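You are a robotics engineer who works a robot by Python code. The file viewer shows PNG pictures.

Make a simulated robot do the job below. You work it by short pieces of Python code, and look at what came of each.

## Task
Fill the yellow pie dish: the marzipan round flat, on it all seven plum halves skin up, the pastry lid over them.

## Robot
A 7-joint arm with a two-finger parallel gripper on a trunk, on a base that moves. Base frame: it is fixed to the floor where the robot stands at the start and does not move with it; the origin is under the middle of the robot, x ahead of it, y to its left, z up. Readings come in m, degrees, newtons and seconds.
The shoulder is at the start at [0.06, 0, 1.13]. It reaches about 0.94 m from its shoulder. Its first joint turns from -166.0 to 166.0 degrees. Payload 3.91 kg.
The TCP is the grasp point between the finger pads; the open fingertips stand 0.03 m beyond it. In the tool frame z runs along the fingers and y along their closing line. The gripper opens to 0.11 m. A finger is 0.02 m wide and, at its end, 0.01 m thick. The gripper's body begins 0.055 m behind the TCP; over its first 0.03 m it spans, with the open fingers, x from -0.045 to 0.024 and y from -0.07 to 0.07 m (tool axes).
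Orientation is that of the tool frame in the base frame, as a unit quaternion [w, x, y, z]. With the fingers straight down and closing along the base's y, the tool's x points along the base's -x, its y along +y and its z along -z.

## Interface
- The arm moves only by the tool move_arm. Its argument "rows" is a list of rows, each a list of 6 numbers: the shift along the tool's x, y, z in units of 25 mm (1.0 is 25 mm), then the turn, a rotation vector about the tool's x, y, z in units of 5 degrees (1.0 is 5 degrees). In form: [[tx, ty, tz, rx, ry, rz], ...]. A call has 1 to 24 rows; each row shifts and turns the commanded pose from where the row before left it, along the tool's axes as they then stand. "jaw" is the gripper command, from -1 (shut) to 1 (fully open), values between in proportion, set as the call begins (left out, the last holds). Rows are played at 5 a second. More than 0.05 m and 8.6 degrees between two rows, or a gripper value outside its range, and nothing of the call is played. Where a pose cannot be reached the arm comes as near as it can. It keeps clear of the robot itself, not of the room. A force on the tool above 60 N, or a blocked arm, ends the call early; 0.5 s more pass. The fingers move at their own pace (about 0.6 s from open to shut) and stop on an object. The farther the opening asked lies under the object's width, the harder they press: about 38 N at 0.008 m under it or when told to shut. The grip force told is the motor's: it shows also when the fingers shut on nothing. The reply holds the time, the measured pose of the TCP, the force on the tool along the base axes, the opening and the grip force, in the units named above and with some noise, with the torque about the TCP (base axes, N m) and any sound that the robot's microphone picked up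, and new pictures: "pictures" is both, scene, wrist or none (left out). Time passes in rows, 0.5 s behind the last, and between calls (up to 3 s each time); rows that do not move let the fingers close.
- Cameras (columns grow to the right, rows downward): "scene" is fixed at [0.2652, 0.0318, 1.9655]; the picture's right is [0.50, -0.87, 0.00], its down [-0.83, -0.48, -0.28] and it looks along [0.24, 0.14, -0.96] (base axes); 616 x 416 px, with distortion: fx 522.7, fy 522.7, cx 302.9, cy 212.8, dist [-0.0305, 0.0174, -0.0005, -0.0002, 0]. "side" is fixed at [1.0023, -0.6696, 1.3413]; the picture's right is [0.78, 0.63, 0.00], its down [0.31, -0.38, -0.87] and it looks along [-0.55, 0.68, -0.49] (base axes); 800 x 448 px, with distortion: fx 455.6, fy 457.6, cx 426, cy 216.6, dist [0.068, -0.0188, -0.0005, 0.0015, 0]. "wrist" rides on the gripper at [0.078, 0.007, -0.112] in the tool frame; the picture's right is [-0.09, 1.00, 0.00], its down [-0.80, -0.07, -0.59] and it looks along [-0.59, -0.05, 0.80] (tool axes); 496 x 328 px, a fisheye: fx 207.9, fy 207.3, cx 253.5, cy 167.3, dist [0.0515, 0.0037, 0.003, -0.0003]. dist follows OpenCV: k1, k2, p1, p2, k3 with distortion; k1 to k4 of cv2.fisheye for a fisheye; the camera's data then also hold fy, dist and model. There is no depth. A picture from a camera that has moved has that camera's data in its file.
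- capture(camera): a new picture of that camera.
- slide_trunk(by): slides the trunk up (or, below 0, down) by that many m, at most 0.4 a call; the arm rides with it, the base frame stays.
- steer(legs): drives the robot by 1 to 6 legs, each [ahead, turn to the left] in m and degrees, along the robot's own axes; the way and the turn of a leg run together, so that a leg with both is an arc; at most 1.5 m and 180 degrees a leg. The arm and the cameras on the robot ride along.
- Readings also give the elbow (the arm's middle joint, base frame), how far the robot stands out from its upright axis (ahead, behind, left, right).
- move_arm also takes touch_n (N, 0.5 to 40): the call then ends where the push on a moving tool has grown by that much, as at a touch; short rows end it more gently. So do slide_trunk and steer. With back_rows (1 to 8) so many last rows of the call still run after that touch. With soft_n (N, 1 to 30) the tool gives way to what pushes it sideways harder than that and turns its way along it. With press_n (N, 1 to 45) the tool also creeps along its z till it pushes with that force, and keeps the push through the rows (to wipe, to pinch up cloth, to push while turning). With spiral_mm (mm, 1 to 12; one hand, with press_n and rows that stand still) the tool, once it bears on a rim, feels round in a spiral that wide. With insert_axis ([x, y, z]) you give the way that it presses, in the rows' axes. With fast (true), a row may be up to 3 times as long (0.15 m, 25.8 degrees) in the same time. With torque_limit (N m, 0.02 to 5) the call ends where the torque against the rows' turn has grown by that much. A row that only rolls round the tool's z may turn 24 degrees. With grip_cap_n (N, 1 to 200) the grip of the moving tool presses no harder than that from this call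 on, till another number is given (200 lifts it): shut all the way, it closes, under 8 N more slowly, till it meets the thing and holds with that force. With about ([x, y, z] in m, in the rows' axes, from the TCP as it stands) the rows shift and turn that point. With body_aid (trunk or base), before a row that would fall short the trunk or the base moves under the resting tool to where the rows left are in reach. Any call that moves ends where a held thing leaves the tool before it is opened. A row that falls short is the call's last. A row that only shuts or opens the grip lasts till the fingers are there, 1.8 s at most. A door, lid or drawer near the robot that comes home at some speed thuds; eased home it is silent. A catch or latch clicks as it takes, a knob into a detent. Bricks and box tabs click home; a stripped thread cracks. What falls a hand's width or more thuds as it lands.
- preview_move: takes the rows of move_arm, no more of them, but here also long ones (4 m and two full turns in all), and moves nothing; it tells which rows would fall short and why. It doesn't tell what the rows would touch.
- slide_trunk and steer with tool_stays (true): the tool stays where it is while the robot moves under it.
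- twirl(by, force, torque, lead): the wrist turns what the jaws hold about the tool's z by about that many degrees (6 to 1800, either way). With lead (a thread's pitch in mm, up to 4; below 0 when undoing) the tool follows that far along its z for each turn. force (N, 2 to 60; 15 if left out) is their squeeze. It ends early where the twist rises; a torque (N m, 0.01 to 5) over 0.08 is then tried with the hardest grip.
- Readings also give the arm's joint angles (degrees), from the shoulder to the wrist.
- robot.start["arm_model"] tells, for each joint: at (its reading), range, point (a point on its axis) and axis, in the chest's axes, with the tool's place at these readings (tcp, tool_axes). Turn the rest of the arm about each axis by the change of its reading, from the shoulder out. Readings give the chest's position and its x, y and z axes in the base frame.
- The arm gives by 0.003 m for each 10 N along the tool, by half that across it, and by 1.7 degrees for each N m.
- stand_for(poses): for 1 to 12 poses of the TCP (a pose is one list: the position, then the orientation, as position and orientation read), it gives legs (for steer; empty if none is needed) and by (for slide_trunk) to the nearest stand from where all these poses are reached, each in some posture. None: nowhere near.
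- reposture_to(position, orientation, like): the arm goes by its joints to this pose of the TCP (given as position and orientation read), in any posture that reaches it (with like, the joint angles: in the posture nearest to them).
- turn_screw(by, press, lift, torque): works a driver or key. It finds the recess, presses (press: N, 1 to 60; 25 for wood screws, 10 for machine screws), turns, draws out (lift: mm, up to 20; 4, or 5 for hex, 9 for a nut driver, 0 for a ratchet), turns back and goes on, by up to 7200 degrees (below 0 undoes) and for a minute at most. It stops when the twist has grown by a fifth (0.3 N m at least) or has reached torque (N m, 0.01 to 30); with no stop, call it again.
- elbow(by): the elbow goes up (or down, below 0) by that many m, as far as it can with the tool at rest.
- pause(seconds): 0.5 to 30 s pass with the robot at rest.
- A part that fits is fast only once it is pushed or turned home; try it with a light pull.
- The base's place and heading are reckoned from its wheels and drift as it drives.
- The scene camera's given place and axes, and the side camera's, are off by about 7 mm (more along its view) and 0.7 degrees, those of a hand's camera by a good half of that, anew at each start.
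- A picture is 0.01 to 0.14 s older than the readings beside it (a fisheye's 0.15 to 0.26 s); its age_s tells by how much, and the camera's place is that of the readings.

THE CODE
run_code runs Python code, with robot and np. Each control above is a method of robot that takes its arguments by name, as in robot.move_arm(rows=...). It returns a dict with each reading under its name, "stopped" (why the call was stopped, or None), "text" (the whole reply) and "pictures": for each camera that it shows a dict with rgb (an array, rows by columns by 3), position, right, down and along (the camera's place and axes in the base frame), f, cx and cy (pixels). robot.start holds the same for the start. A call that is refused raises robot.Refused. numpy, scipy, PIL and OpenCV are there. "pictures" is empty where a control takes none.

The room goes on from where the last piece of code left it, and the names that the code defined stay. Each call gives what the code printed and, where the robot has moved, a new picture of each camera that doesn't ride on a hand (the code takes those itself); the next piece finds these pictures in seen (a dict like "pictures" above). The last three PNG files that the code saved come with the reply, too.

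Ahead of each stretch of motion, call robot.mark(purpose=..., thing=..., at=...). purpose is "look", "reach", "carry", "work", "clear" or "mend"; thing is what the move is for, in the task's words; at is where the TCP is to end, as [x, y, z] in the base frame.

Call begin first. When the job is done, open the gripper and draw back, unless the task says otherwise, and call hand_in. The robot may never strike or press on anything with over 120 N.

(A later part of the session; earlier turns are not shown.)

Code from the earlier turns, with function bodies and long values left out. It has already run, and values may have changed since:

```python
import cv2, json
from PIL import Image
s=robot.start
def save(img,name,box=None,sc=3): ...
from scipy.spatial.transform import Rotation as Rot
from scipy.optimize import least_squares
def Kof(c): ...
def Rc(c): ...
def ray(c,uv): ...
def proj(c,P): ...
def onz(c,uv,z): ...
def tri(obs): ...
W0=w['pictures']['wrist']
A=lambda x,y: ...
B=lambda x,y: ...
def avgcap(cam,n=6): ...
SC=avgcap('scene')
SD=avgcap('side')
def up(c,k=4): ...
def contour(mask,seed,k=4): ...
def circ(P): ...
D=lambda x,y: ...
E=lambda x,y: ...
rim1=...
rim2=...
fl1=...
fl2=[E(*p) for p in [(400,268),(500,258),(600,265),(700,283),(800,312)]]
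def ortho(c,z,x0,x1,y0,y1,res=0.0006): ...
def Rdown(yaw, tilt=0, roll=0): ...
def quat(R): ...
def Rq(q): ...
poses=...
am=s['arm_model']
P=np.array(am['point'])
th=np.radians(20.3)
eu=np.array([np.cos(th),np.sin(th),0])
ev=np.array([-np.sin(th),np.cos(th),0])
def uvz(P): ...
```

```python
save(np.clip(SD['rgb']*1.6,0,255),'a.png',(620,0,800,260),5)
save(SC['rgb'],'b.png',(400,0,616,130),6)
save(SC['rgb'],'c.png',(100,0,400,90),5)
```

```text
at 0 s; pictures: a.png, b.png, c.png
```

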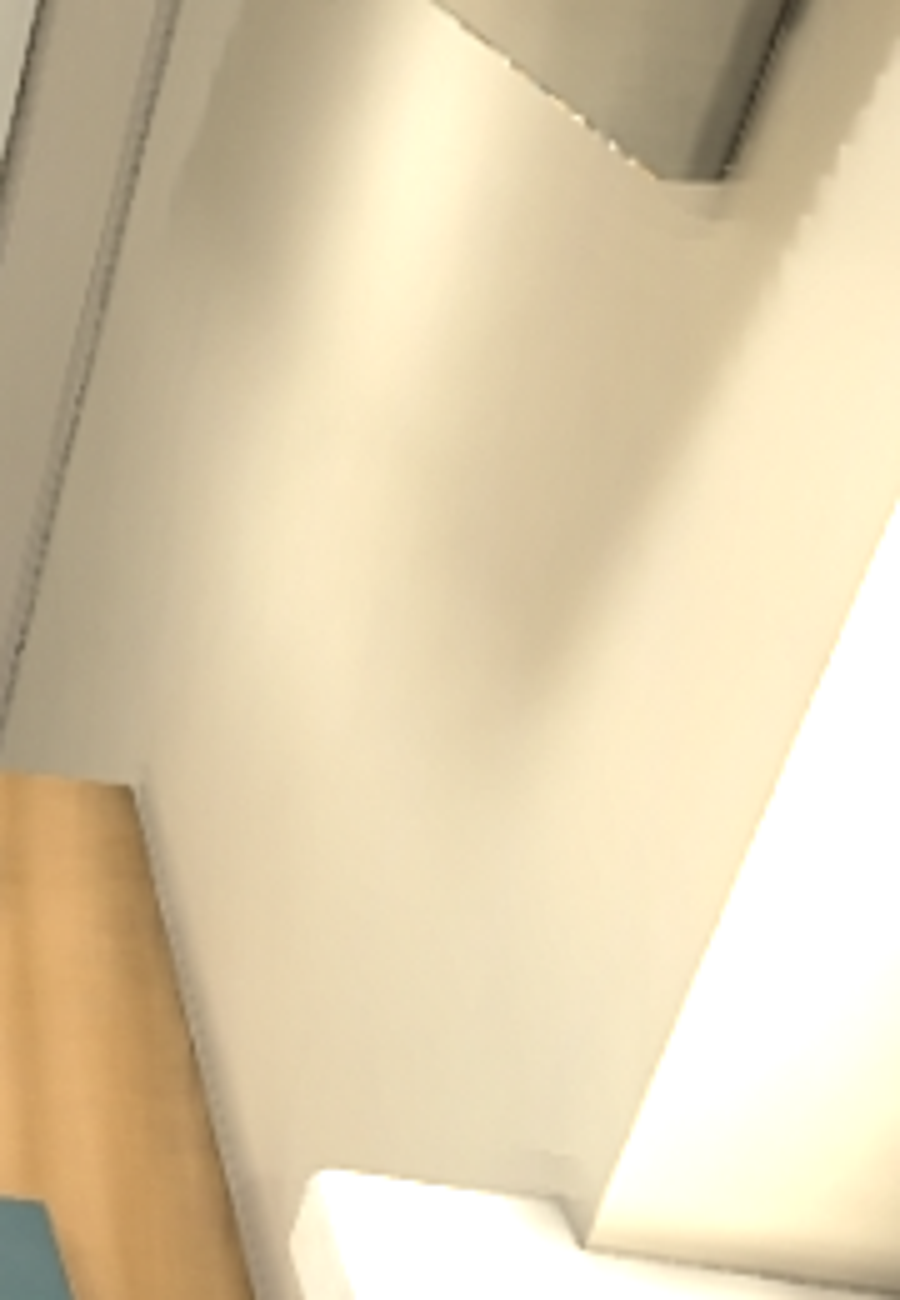

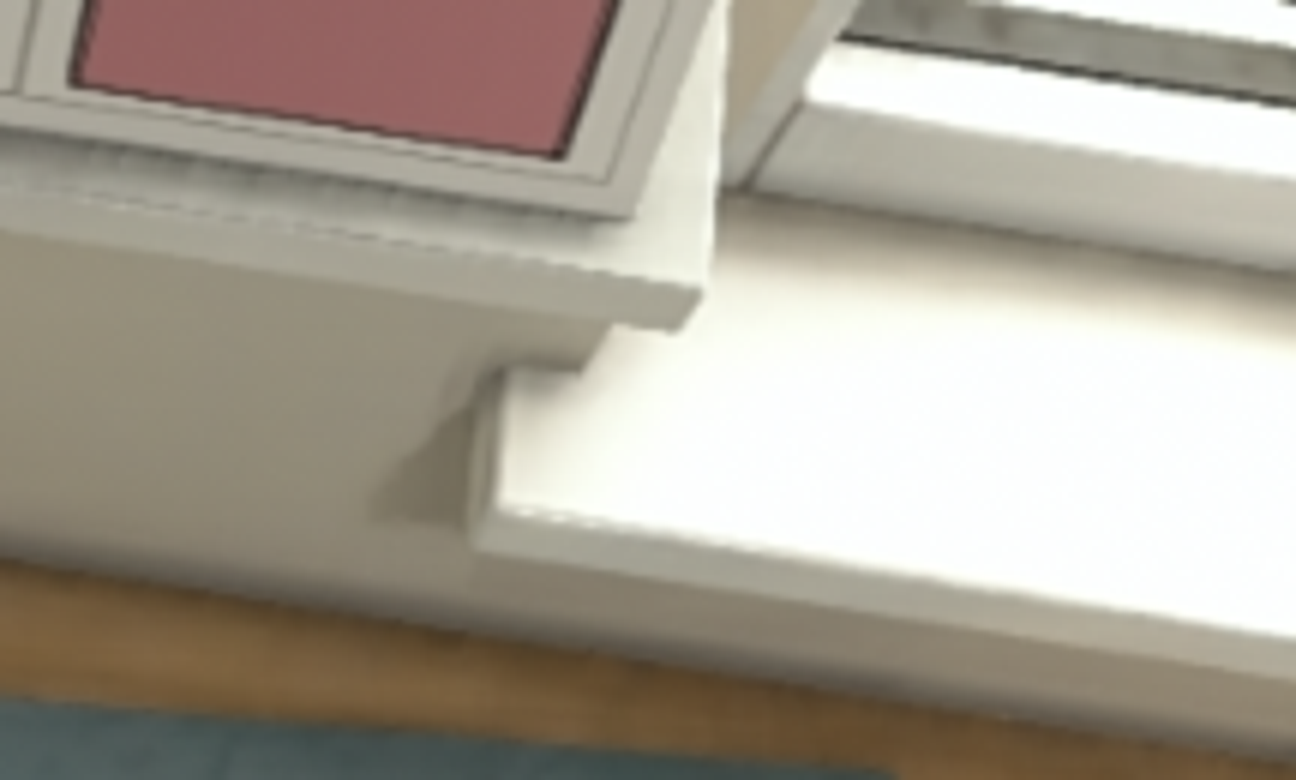

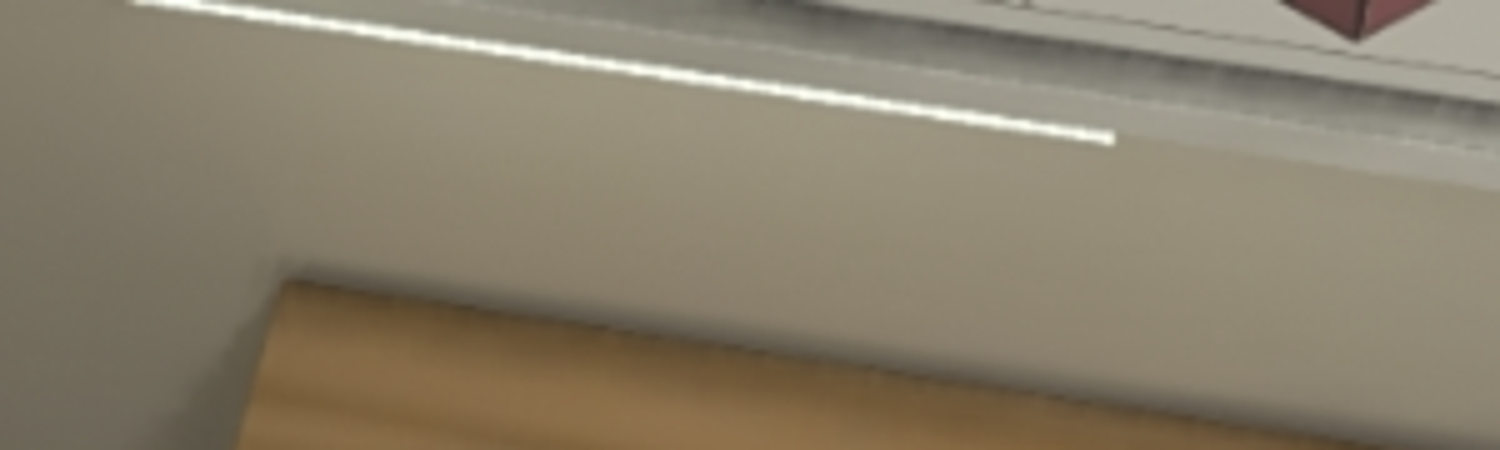

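```python
robot.mark(purpose='reach',thing='plum half lying on the marzipan round',at=[0.50,-0.18,1.14])
r=robot.steer(legs=[[0.145,15]])
print(r['text'])
print({k:v for k,v in r['pictures']['scene'].items() if k!='rgb'})
W1=avgcap('wrist',3);save(W1['rgb'],'a.png',None,2.5)
```

```text
time_s: 1.9
position: [0.5047, -0.1792, 1.1388]
orientation: [0.0, -0.133, 0.991, 0.0]
contact_force: [0.0, 0.0, 0.4]
wrist_torque: [0.0, -0.03, 0.0]
grip_width: 0.11
gripper_force: 0.1
joint angles: [-5.6, 6.1, -59.4, 120.6, 6.3, 56.4, -57.2]
elbow: [0.267, 0.0241, 1.5059]
trunk travel left (down, up): [-0.575, 0.035]
robot x, y, heading: [0.1462, 0.0151, 15.1]
stands out: [0.351, 0.25, 0.258, 0.357]
chest position: [0.1456, 0.018, 1.1304]
chest axes: [[0.9643, 0.2647, -0.0002], [-0.2647, 0.9643, 0.0], [0.0002, 0.0001, 1.0]]
{'position': array([0.2652, 0.0317, 1.9655]), 'right': array([ 0.4983, -0.867 ,  0.    ]), 'down': array([-0.833 , -0.4788, -0.2772]), 'along': array([ 0.2404,  0.1381, -0.9608]), 'f': 522.7, 'cx': 302.9, 'cy': 212.8, 'fy': 522.7, 'dist': array([-0.0305,  0.0174, -0.0005, -0.0002,  0.    ]), 'model': 'radial', 'age_s': 0.118}
at 2 s; pictures: scene, side, a.png
```

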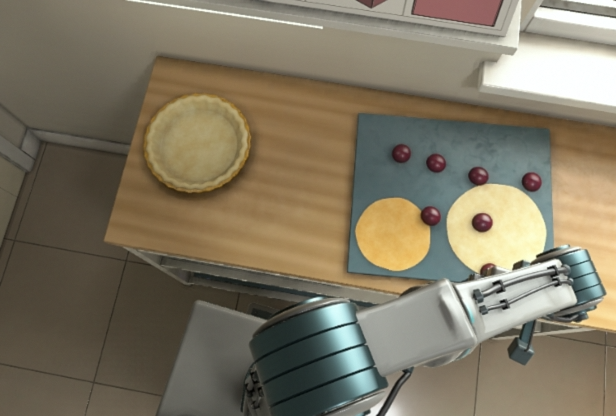

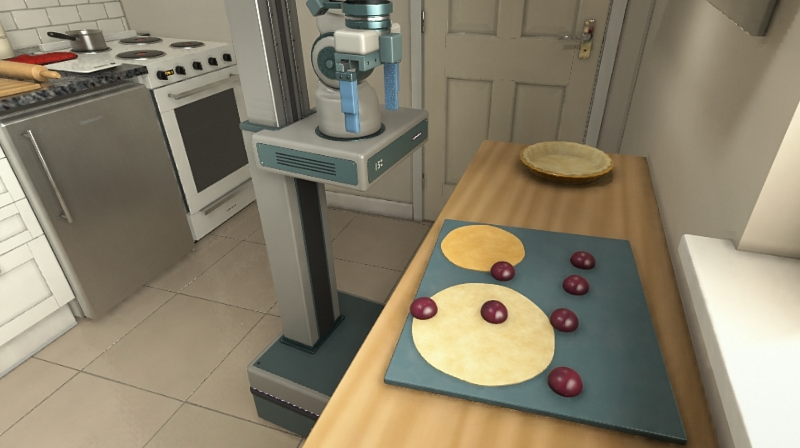

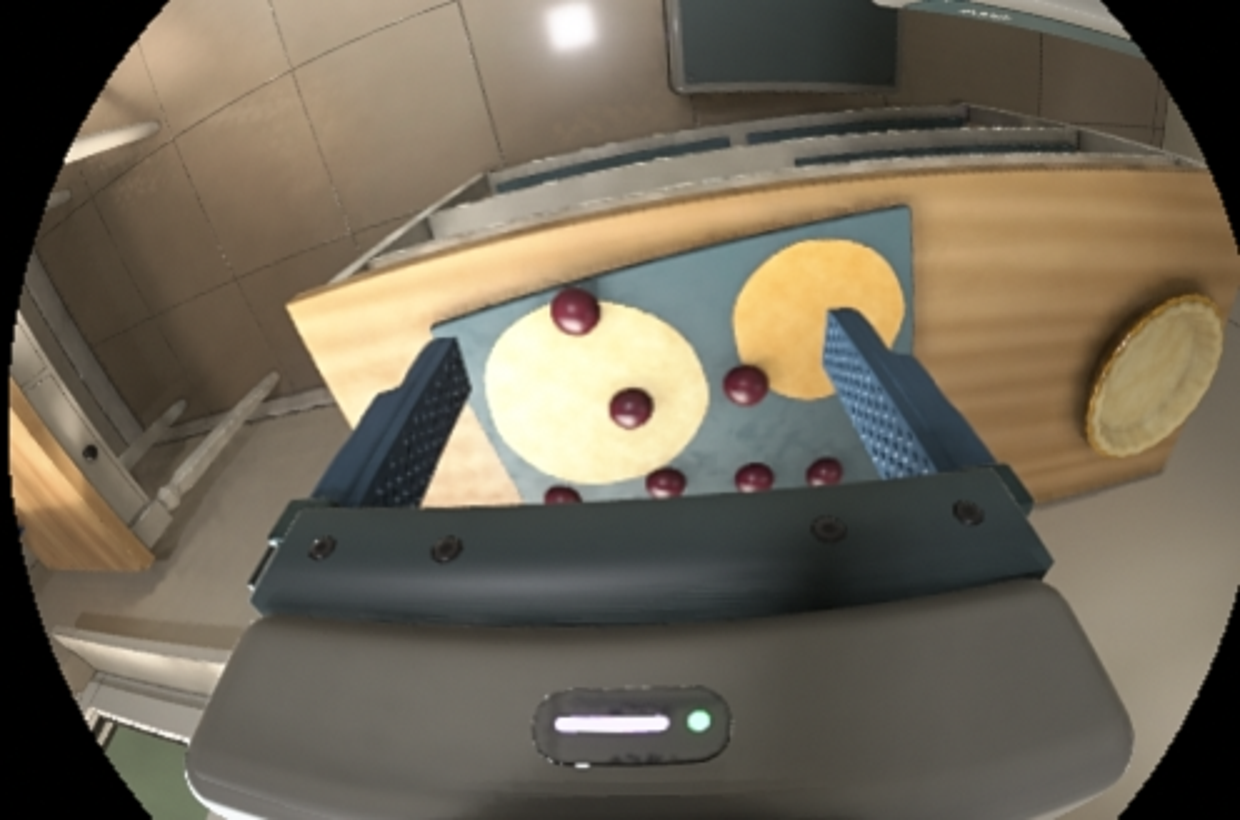

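```python
from scipy.spatial.transform import Slerp
ST={'r':r}
def cur(): 
    r=ST['r'];return np.array(r['position'],float),Rq(r['orientation'])
def J(wd): return float(np.clip(2*wd/0.11-1,-1,1))
def curve(pts,rad=0.05):
    pts=[np.array(p,float) for p in pts];out=[pts[0]]
    for i in range(1,len(pts)-1):
        a,b,c=pts[i-1],pts[i],pts[i+1];la=np.linalg.norm(a-b);lc=np.linalg.norm(c-b)
        ra=min(rad,la*(.5 if i>1 else .7));rc=min(rad,lc*(.5 if i<len(pts)-2 else .7))
        p0=b+(a-b)/la*ra;p2=b+(c-b)/lc*rc
        for t in np.linspace(0,1,12): out.append((1-t)**2*p0+2*t*(1-t)*b+t*t*p2)
    out.append(pts[-1]);out=np.array(out)
    sl=np.r_[0,np.cumsum(np.linalg.norm(np.diff(out,axis=0),axis=1))]
    return out,sl
def plan(pts,R1=None,step=0.04,rad=0.05,rw=(0,1),rstep=7.5,n=None,start=None,ease=(True,True)):
    p0,R0=start if start is not None else cur()
    R1=R0 if R1 is None else R1
    C,sl=curve([p0]+list(pts),rad);L=sl[-1]
    rv=Rot.from_matrix(R0.T@R1).as_rotvec();ang=np.degrees(np.linalg.norm(rv))
    for N in ([n] if n else range(1,60)):
        w=np.ones(N)
        if N>=3:
            if ease[0]: w[0]=.4
            if ease[1]: w[-1]=.35
        if N>=6:
            if ease[0]: w[1]=.8
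            if ease[1]: w[-2]=.7
        f=np.cumsum(w)/w.sum();g=np.clip((f-rw[0])/(rw[1]-rw[0]),0,1)
        if L*np.diff(np.r_[0,f]).max()<=step and ang*np.diff(np.r_[0,g]).max()<=rstep: break
    return [(np.array([np.interp(a*L,sl,C[:,k]) for k in range(3)]),R0@Rot.from_rotvec(rv*b).as_matrix()) for a,b in zip(f,g)]
def torows(poses,start=None):
    p,R=start if start is not None else cur();rows=[]
    for q,Q in poses:
        rows.append([float(x) for x in np.r_[R.T@(q-p)/.025,np.degrees(Rot.from_matrix(R.T@Q).as_rotvec())/5]]);p,R=q,Q
    return rows
def brief(r):
    R=Rq(r['orientation'])
    print('t',r['time_s'],'p',r['position'],'yaw %.1f'%np.degrees(np.arctan2(-R[0,1],R[1,1])),'z',np.round(R[:,2],3),'F',r['contact_force'],'w',r['grip_width'],'gf',r['gripper_force'],'stop',r['stopped'])
    extra=[l for l in r['text'].split('\n') if l.split(':')[0] not in ('time_s','position','orientation','contact_force','wrist_torque','grip_width','gripper_force','joint angles','elbow','trunk travel left (down, up)','robot x, y, heading','stands out','chest position','chest axes')]
    if extra: print('   ',extra)
def run(poses,**kw):
    rows=torows(poses);assert len(rows)<=24,len(rows)
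    r=robot.move_arm(rows=rows,**kw);ST['r']=r;brief(r);return r
def still(n=1,**kw):
    r=robot.move_arm(rows=[[0]*6]*n,**kw);ST['r']=r;brief(r);return r
def mark(p,t,at): robot.mark(purpose=p,thing=t,at=[float(x) for x in at])
SD1=avgcap('side',3);T1=cur()
ps=plan([[.684,-.055,.925]],Rdown(-34));print(len(ps),robot.preview_move(rows=torows(ps))['text'])
mark('reach','plum half lying on the marzipan round',[.684,-.055,.866])
r=run(ps,jaw=J(.066))
print(r['joint angles'],r['elbow'],r['chest position'])
W2=avgcap('wrist',3);SD2=avgcap('side',3);SC2=avgcap('scene',3);T2=cur()
save(W2['rgb'],'a.png',None,2.5)
```

```text
10 every row is in reach
t 4.4 p [0.6833, -0.0538, 0.925] yaw -33.7 z [-0.004  0.001 -1.   ] F [0.7, -0.1, 0.5] w 0.0663 gf 0.0 stop None
    ["joints allow a turn about the tool's z of: [200.0, -250.0]"]
[-6.6, 48.1, -43.6, 108.0, 47.5, 44.3, -14.9] [0.4891, 0.1241, 1.3649] [0.1453, 0.018, 1.1299]
at 4 s; pictures: scene, side, a.png
```

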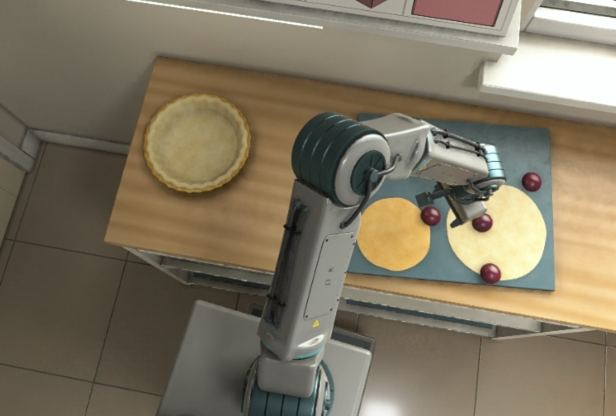

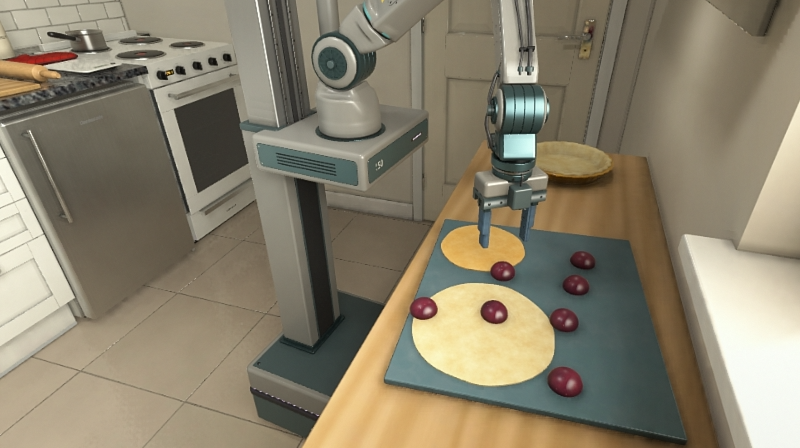

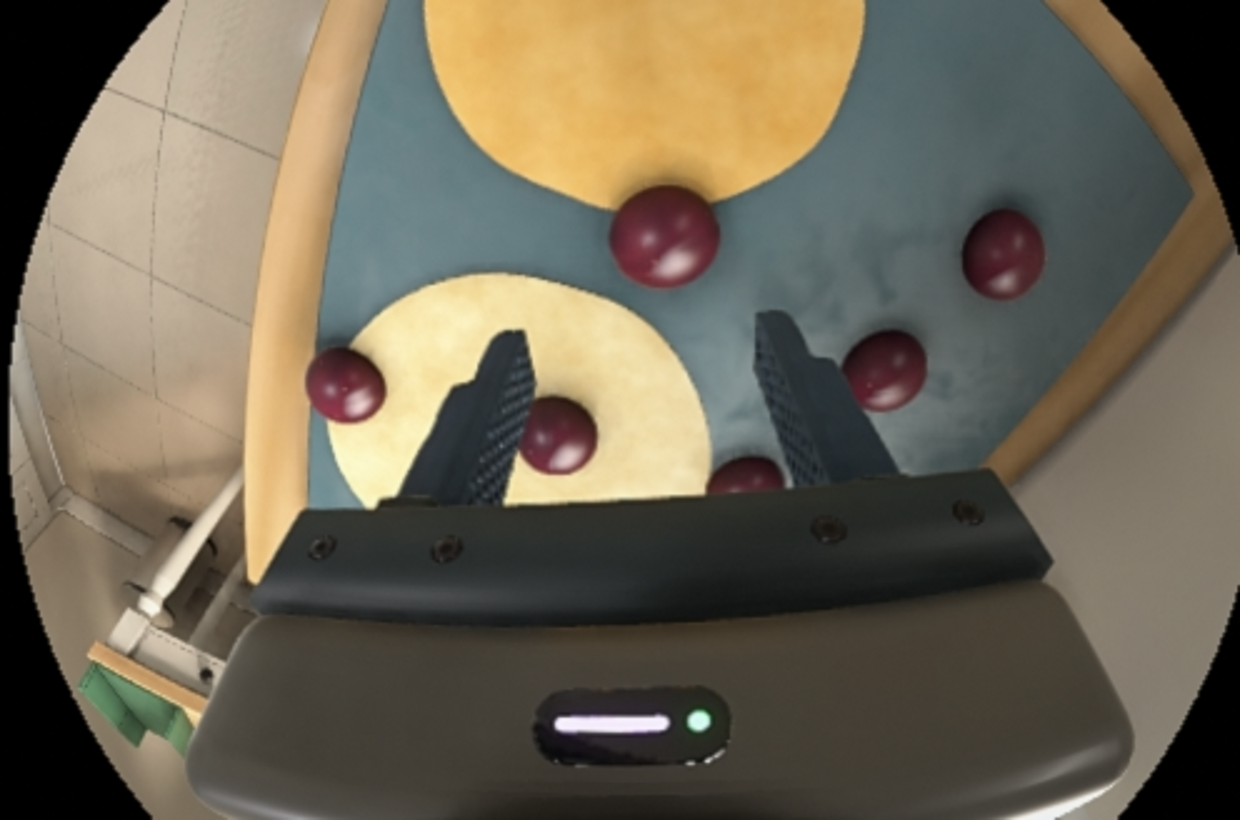

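```python
def tipc(T,wd):
    p,R=T;return np.array([p+R@np.array([sx*.01,sy*(wd/2+o),.03]) for sy in(-1,1) for sx in (1,-1) for o in (0,.01)])
def crop(c,box,sc,marks=None,gain=1):
    im=Image.fromarray(np.clip(c['rgb']*gain,0,255).astype(np.uint8)).crop(box)
    im=np.array(im.resize((im.width*sc,im.height*sc),Image.BICUBIC))
    if marks is not None:
        for u,v in np.atleast_2d(marks): cv2.circle(im,(int((u+.5-box[0])*sc),int((v+.5-box[1])*sc)),2,(255,0,0),-1)
    return im
Image.fromarray(np.hstack([crop(SD2,(465,195,545,255),10,proj(SD2,tipc(T2,.066)),1.2),crop(SD1,(330,80,410,140),10,proj(SD1,tipc(T1,.11)),1.2)])).save('a.png')
Image.fromarray(np.vstack([crop(W2,(160,110,360,180),7,proj(W2,tipc(T2,.066)),1.5),crop(W1,(160,110,360,180),7,proj(W1,tipc(T1,.11)),1.5)])).save('b.png')
Image.fromarray(crop(SC2,(410,160,510,240),10,proj(SC2,tipc(T2,.066)),1.3)).save('c.png')
```

```text
at 4 s; pictures: a.png, b.png, c.png
```

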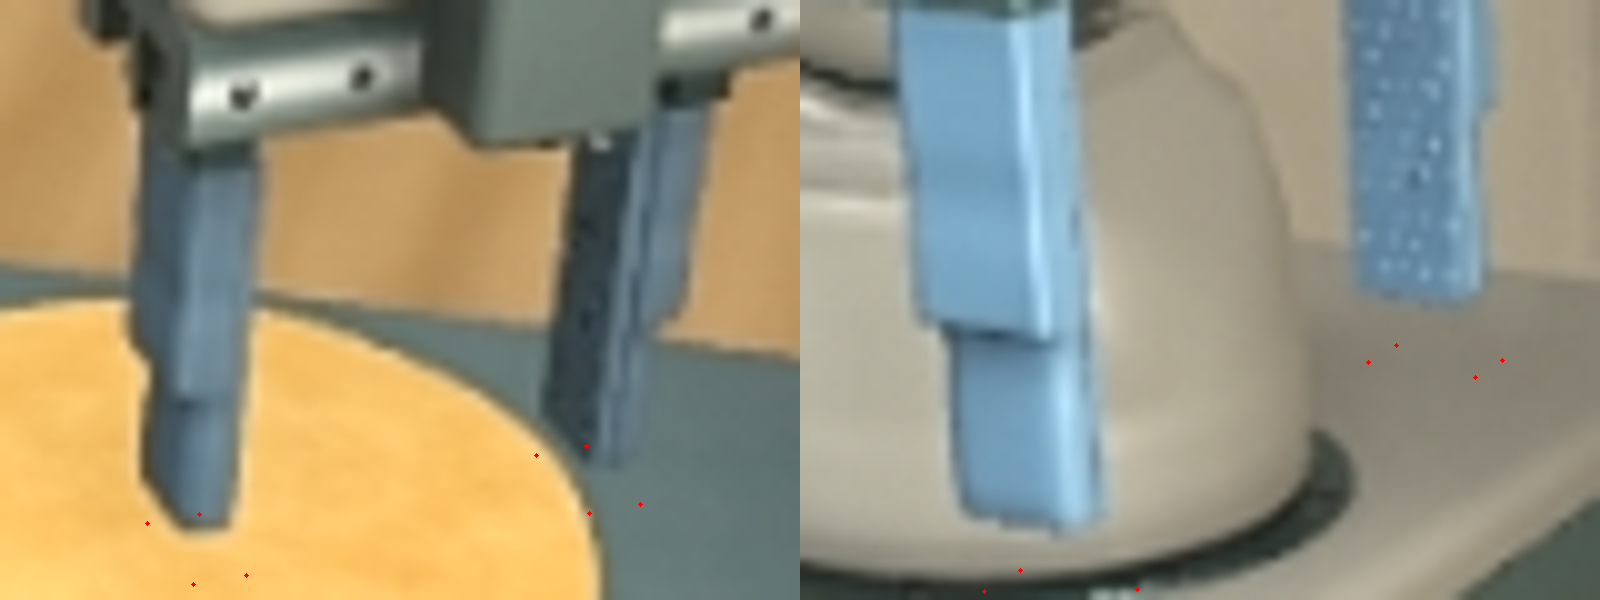

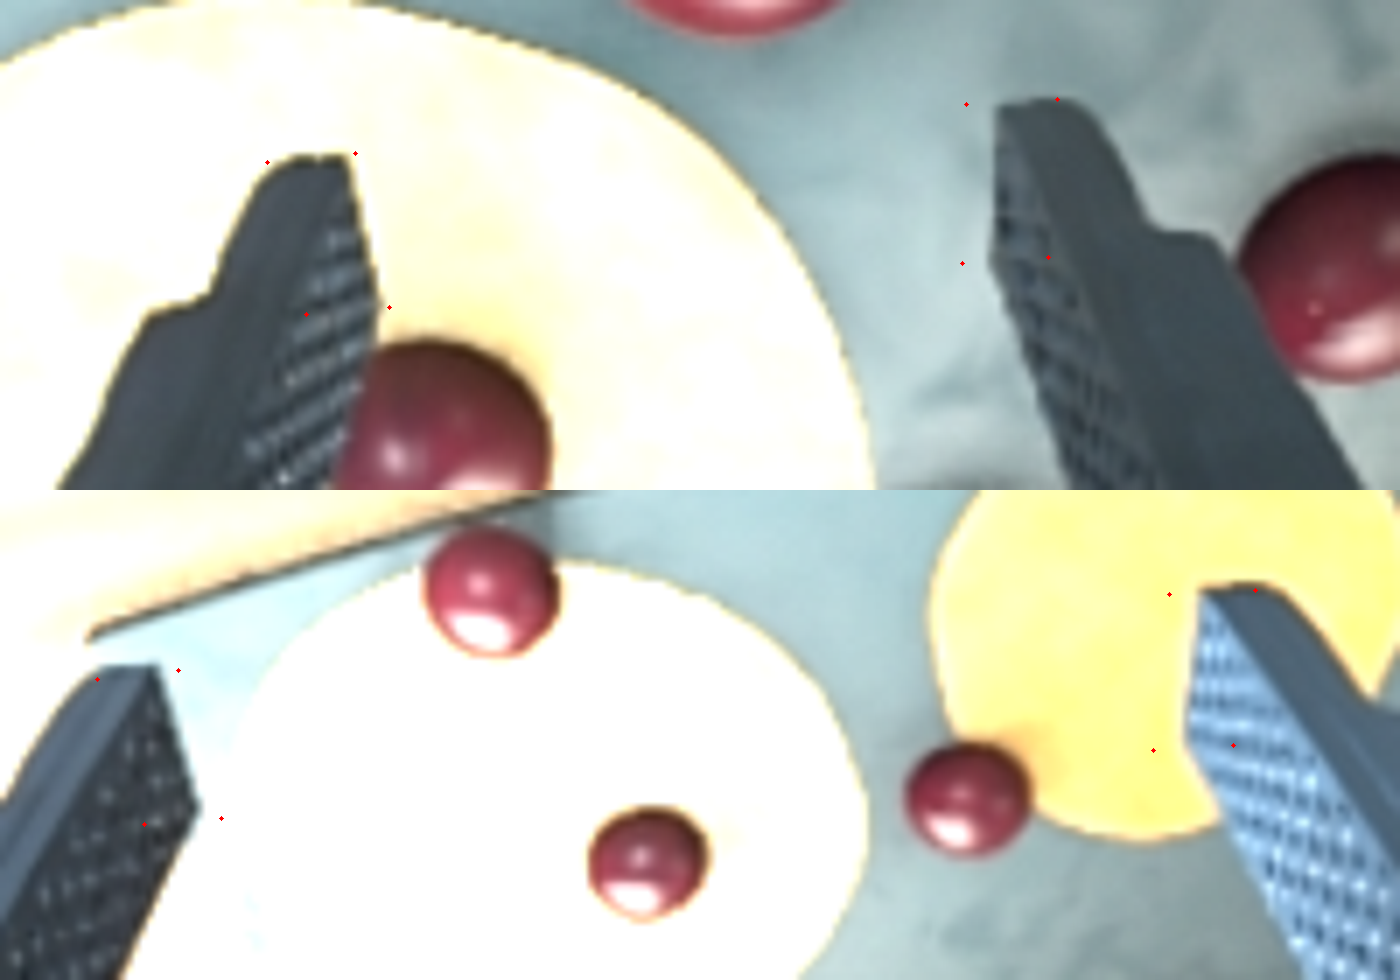

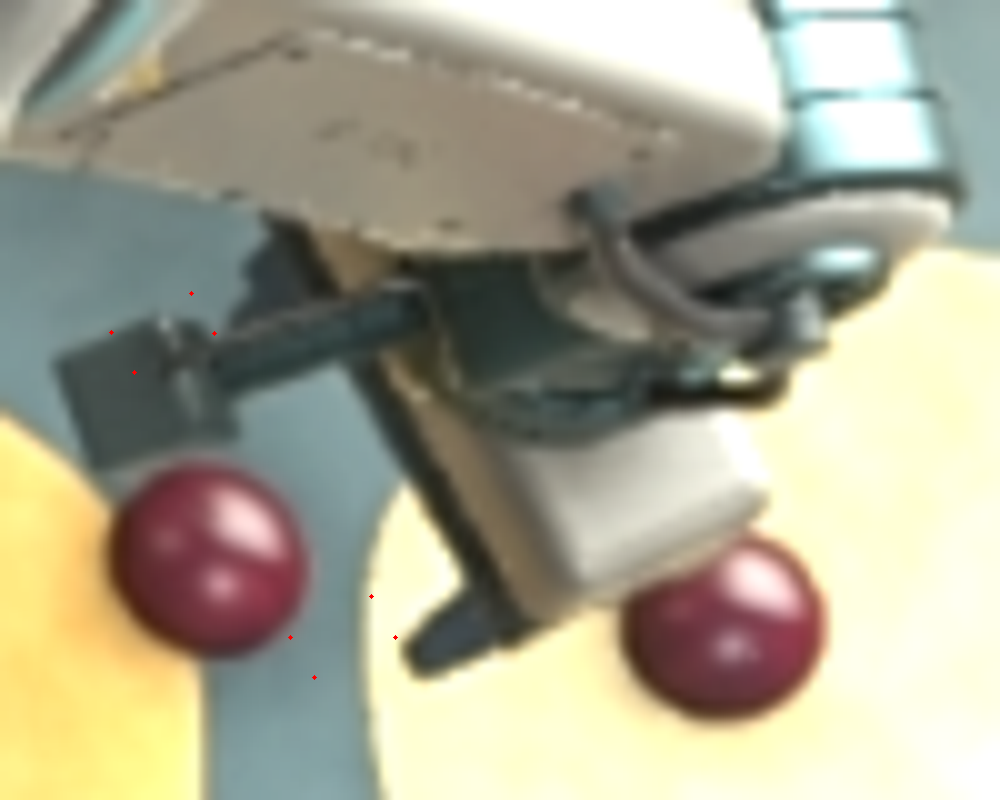

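```python
def fix(c,x):
    c2=dict(c);M=Rc(c);c2['position']=np.array(c['position'])+M.T@x[:3]
    M2=(M.T@Rot.from_rotvec(x[3:6]).as_matrix()).T;c2['right'],c2['down'],c2['along']=M2;return c2
def plumct(c,seed,half=32,k=4):
    u0=max(0,int(seed[0])-half);v0=max(0,int(seed[1])-half)
    sub=c['rgb'][v0:int(seed[1])+half,u0:int(seed[0])+half].astype(np.float32)
    U=cv2.resize(sub,None,fx=k,fy=k,interpolation=cv2.INTER_CUBIC)
    R_,G_,B_=U[...,0],U[...,1],U[...,2]
    m=((R_-G_)>6)&((G_-B_)<0.45*(R_-G_)+6)&(G_<125)|(((R_-G_)>8)&((G_-B_)<8))
    m=cv2.morphologyEx(m.astype(np.uint8),cv2.MORPH_OPEN,np.ones((5,5),np.uint8))
    n,lab,st,ce=cv2.connectedComponentsWithStats(m)
    sd=(np.array(seed)-[u0,v0]+.5)*k
    cand=[i for i in range(1,n) if st[i,4]>300]
    l=min(cand,key=lambda i:np.linalg.norm(ce[i]-sd))
    cs,_=cv2.findContours((lab==l).astype(np.uint8),cv2.RETR_EXTERNAL,cv2.CHAIN_APPROX_NONE)
    h=cv2.convexHull(max(cs,key=len)).reshape(-1,2).astype(float)
    return (h+.5)/k-.5+[u0,v0]
aa=np.linspace(0,2*np.pi,40,endpoint=False);ee=np.radians([0,10,20,30,40,50,60,75,90])
DOME=np.array([[np.cos(a)*np.cos(e),np.sin(a)*np.cos(e),np.sin(e)] for e in ee for a in aa])
DIRS=np.array([[np.cos(a),np.sin(a)] for a in np.linspace(0,2*np.pi,12,endpoint=False)])
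def supp(ct): return (ct@DIRS.T).max(0)
PL0=np.array([[.784,.068],[.804,-.012],[.825,-.109],[.875,-.221],[.684,-.056],[.729,-.162],[.634,-.225]])
views=[(SC,0,range(7)),(SD,1,range(7)),(W1,2,[4,5,6]),(W2,2,[0,4,6])]
seeds={id(W1):{4:(298,154),5:(252,163),6:(230,124)},id(W2):{0:(401,102),4:(266,95),6:(138,154)}}
POBS=[];ims=[]
for c,ci,idx in views:
    for i in idx:
        sd=seeds[id(c)][i] if id(c) in seeds else proj(c,np.r_[PL0[i],.843])
        ct=plumct(c,sd);POBS.append((c,ci,i,supp(ct)))
        ims.append(crop(c,(int(sd[0])-26,int(sd[1])-26,int(sd[0])+26,int(sd[1])+26),5,ct))
Image.fromarray(np.vstack([np.hstack(ims[i:i+5]) for i in range(0,20,5)])).save('a.png')
Image.fromarray(np.hstack([crop(W1,(345,65,385,105),12),crop(W1,(155,110,195,150),12),crop(W2,(456,58,496,98),12)])).save('b.png')
Image.fromarray(np.vstack([np.hstack([crop(SC,(u-15,v-15,u+15,v+15),12) for u,v in[(348,272),(358,113),(549,129),(554,290)]]),np.hstack([crop(SD,(u-15,v-15,u+15,v+15),12) for u,v in[(445,219),(629,240),(686,433),(385,379)]])])).save('c.png')
```

```text
at 4 s; pictures: a.png, b.png, c.png
```

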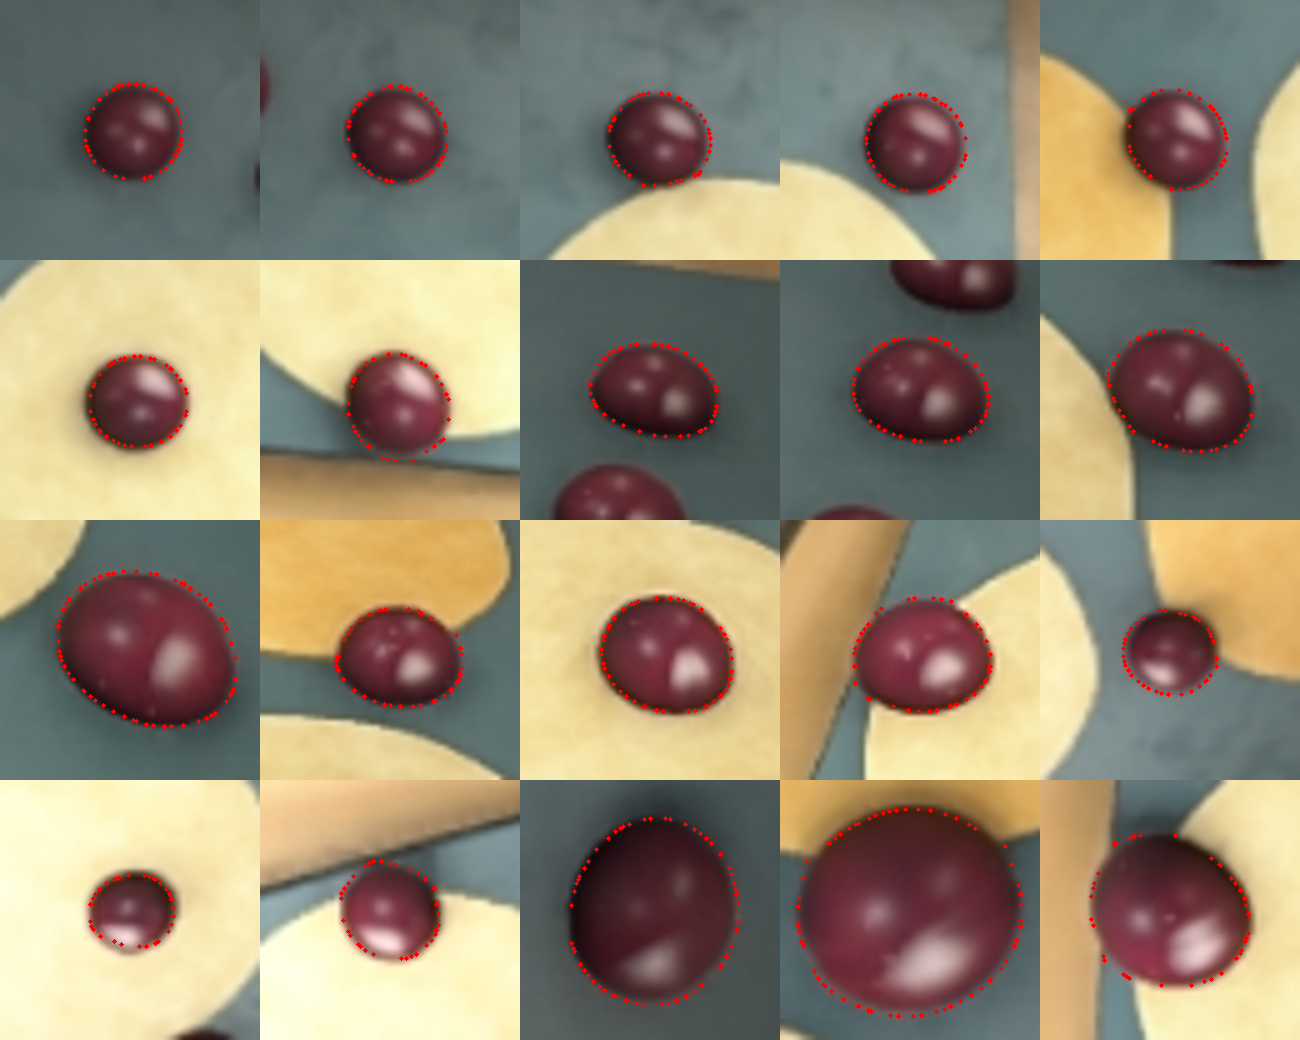

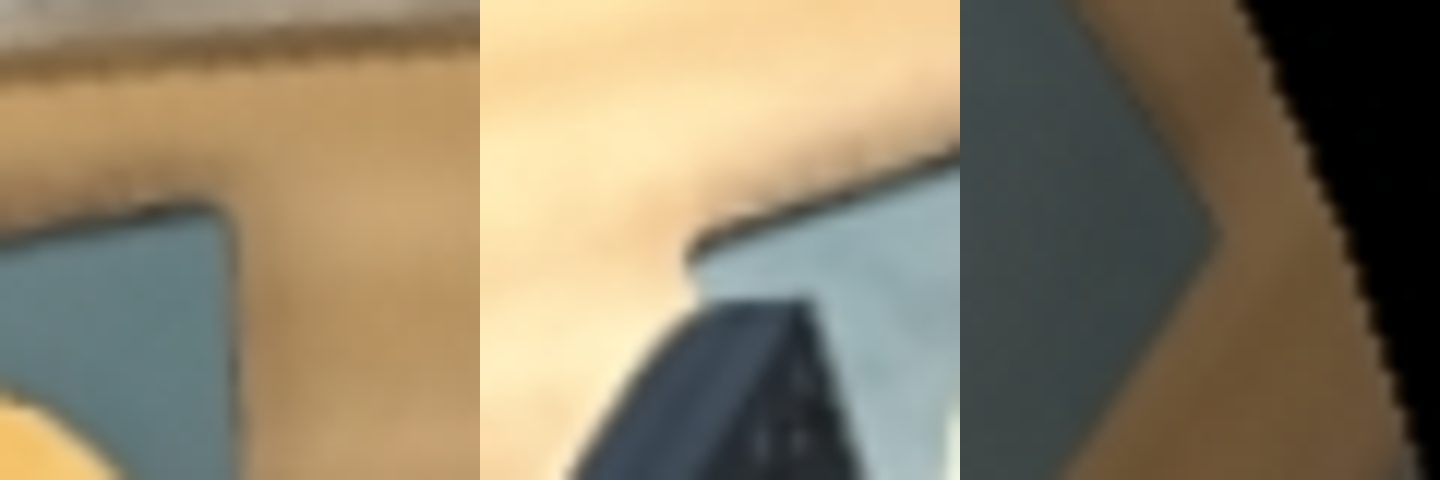

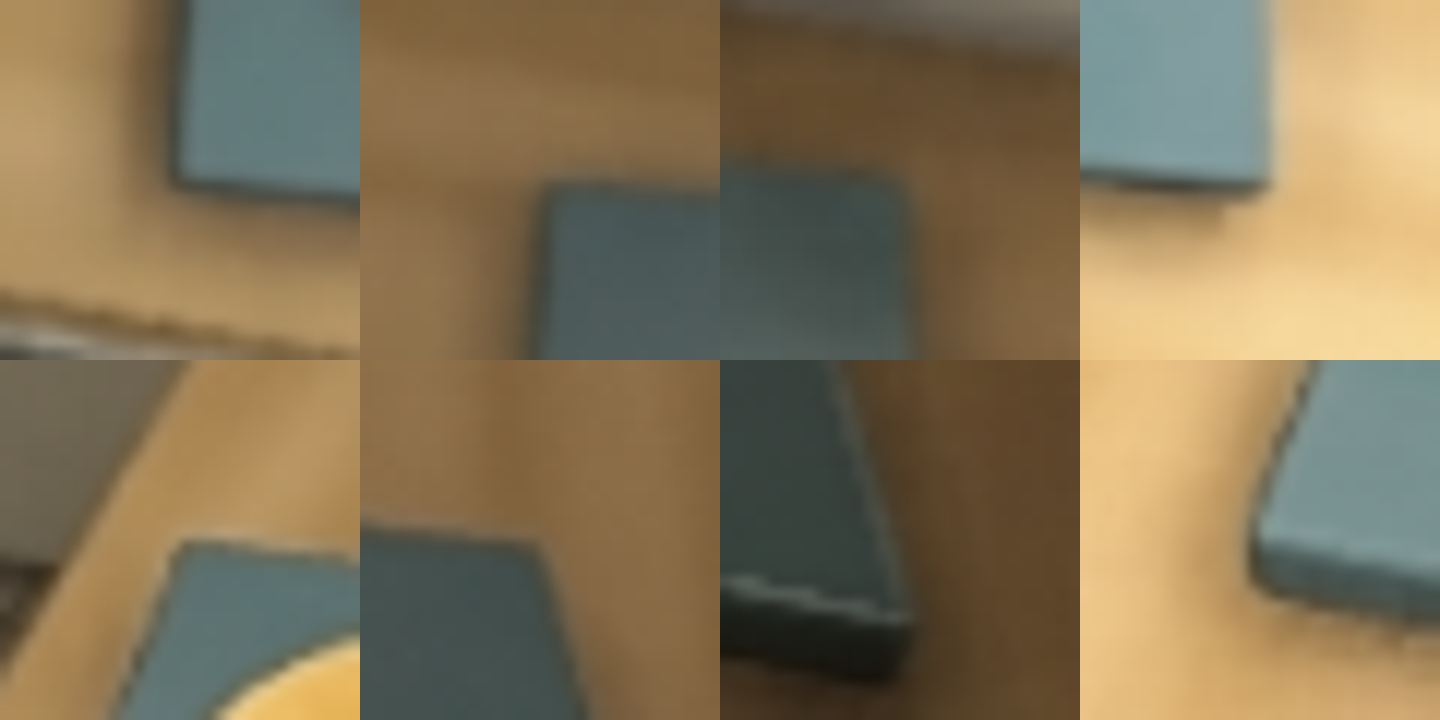

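```python
def px(o,x,y,sc): return np.array([o[0]+x/sc-.5,o[1]+y/sc-.5])
COR=[(SC,0,0,px((333,257),175,184,12)),(SC,0,1,px((343,98),546-360,180,12)),(SC,0,2,px((534,114),910-720,174,12)),(SC,0,3,px((539,275),1275-1080,184,12)),
(SD,1,0,px((430,204),178,537-360,12)),(SD,1,1,px((614,225),542-360,544-360,12)),(SD,1,2,px((671,418),915-720,624-360,12)),(SD,1,3,px((370,364),1250-1080,530-360,12)),
(W1,2,0,px((345,65),230,212,12)),(W1,2,3,px((155,110),685-480,264,12)),(W2,2,1,px((456,58),1224-960,238,12))]
# finger obs: cam, ci, T, (x,y) in tool, uv, sigma
FO=[(W2,2,T2,(.01,-.033),px((160,110),347,155,7),.5),(W2,2,T2,(-.01,-.033),px((160,110),379,305,7),.7),(W2,2,T2,(.01,.033),px((160,110),997,104,7),.5),(W2,2,T2,(-.01,.033),px((160,110),989,262,7),.7),
(W1,2,T1,(.01,-.055),px((160,110),159,664-490,7),.5),(W1,2,T1,(-.01,-.055),px((160,110),200,808-490,7),.7),(W1,2,T1,(.01,.055),px((160,110),1199,589-490,7),.5),(W1,2,T1,(-.01,.055),px((160,110),1184,742-490,7),.7),
(SD2,1,T2,(-.01,-.038),px((465,195),207,531,10),.7),(SD2,1,T2,(-.01,.038),px((465,195),610,468,10),.7),(SD2,1,T2,(.01,.033),px((465,195),540,415,10),1),
(SD1,1,T1,(0,-.065),px((330,80),1015-800,525,10),1),(SD1,1,T1,(0,.055),px((330,80),1407-800,300,10),1),
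(SC2,0,T2,(.01,-.038),px((410,160),410,667,10),1)]
EXTRA=[]
def unpack(x): return x[:18].reshape(3,6),x[18],x[19:24],x[24:38].reshape(7,2),x[38:45],x[45:47],x[47],x[48]
ZOFF=np.array([0,0,0,0,.5,1,1])
def bcorners(b,z):
    c,s_=np.cos(b[2]),np.sin(b[2]);return np.array([[b[0]+c*i*b[3]+s_*j*b[4],b[1]+s_*i*b[3]-c*j*b[4],z] for i,j in[(0,0),(1,0),(1,1),(0,1)]])
def res(x):
    cx,zb,b,pl,pa,(ph,tk),tip,_=unpack(x);o=[]
    o+=list((cx[:2,:3]/[.005,.005,.008]).ravel())+list((cx[:2,3:]/np.radians(.55)).ravel())+list(cx[2,:3]/.003)+list(cx[2,3:]/np.radians(.35))
    o+=[(tip-.03)/.0015,(tk-.003)/.001,x[48]]
    C=bcorners(b,zb)
    for c,ci,k,uv in COR: o+=list((proj(fix(c,cx[ci]),C[k])-uv)/.6)
    for c,ci,T,xy,uv,sg in FO: o+=list((proj(fix(c,cx[ci]),T[0]+T[1]@np.r_[xy,tip])-uv)/sg)
    for c,ci,i,sp in POBS:
        P=DOME*[pa[i],pa[i],ph]+np.r_[pl[i],zb+ZOFF[i]*tk];o+=list((supp(proj(fix(c,cx[ci]),P))-sp)/1.2)
    for f in EXTRA: o+=list(f(x))
    return np.array(o)
x0=np.r_[np.zeros(18),.835,[.481,.043,.43,.38,.45],PL0.ravel(),np.full(7,.022),.02,.003,.03,0]
sol=least_squares(res,x0,x_scale=.01);X=sol.x;cx,zb,b,PL,pa,pht,tip,_=unpack(X)
sig=np.sqrt(np.diag(np.linalg.inv(sol.jac.T@sol.jac)))
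print(sol.cost,len(sol.fun));print(cx);print('zb',zb,sig[18],b);print(PL,sig[24:26],pa,pht,tip)
print(sol.fun[21:21+2*len(COR)+2*len(FO)].reshape(-1,2).round(1).T)
```

```text
51.45787457621536 311
[[-0.0019 -0.0018  0.0084 -0.0061 -0.0152 -0.0247]
 [ 0.0038  0.0022  0.007  -0.0077 -0.0007 -0.0057]
 [-0.0004 -0.0003  0.0059 -0.0043 -0.0018 -0.0025]]
zb 0.8161939800661133 0.0016371239670613627 [0.474  0.0571 0.4577 0.3872 0.4565]
[[ 0.7811  0.0907]
 [ 0.8017  0.0102]
 [ 0.8237 -0.0879]
 [ 0.8757 -0.1998]
 [ 0.6823 -0.0396]
 [ 0.7284 -0.1453]
 [ 0.6325 -0.2125]] [0.0009 0.0008] [0.0226 0.0226 0.0222 0.0229 0.0228 0.021  0.0223] [0.0234 0.0024] 0.02819953406145782
[[ 0.7  0.9  0.2  1.7  0.4 -0.8  0.2  0.2  0.6 -1.2  0.5  0.2  1.  -2.2
  -1.1  1.2  1.8  0.7 -0.4 -0.3 -0.8 -1.4 -0.  -0.3 -0.5]
 [-0.2 -0.5 -0.   0.4 -0.8 -0.5 -1.  -0.9  0.5 -0.2  0.2 -2.1  0.7 -1.9
   0.5  0.5  2.4 -0.1  1.9 -0.2 -1.1 -0.9 -0.1 -0.4  0.2]]
at 4 s; pictures: none, as the robot has not moved
```

```python
CX=cx.copy()
def cap(cam,n=3): return fix(avgcap(cam,n),CX[{'scene':0,'side':1,'wrist':2}[cam]])
r=run(plan([[.6825,-.042,.895],[.6823,-.0396,.868]],Rdown(-34),step=.03))
W3=avgcap('wrist');SD3=avgcap('side');SC3=avgcap('scene');T3=cur()
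Wf=fix(W3,CX[2])
Image.fromarray(crop(Wf,(150,60,370,220),6,proj(Wf,DOME[:40]*.0228+np.r_[PL[4],zb+.001]))).save('a.png')
Sf=fix(SD3,CX[1])
Image.fromarray(crop(Sf,(460,220,550,300),10,proj(Sf,tipc(T3,.066)))).save('b.png')
```

```text
t 5.4 p [0.6831, -0.0404, 0.8672] yaw -34.3 z [ 0.007 -0.004 -1.   ] F [0.9, -0.5, -0.1] w 0.0663 gf 0.0 stop None
    ["joints allow a turn about the tool's z of: [200.0, -250.0]"]
at 5 s; pictures: scene, side, a.png, b.png
```

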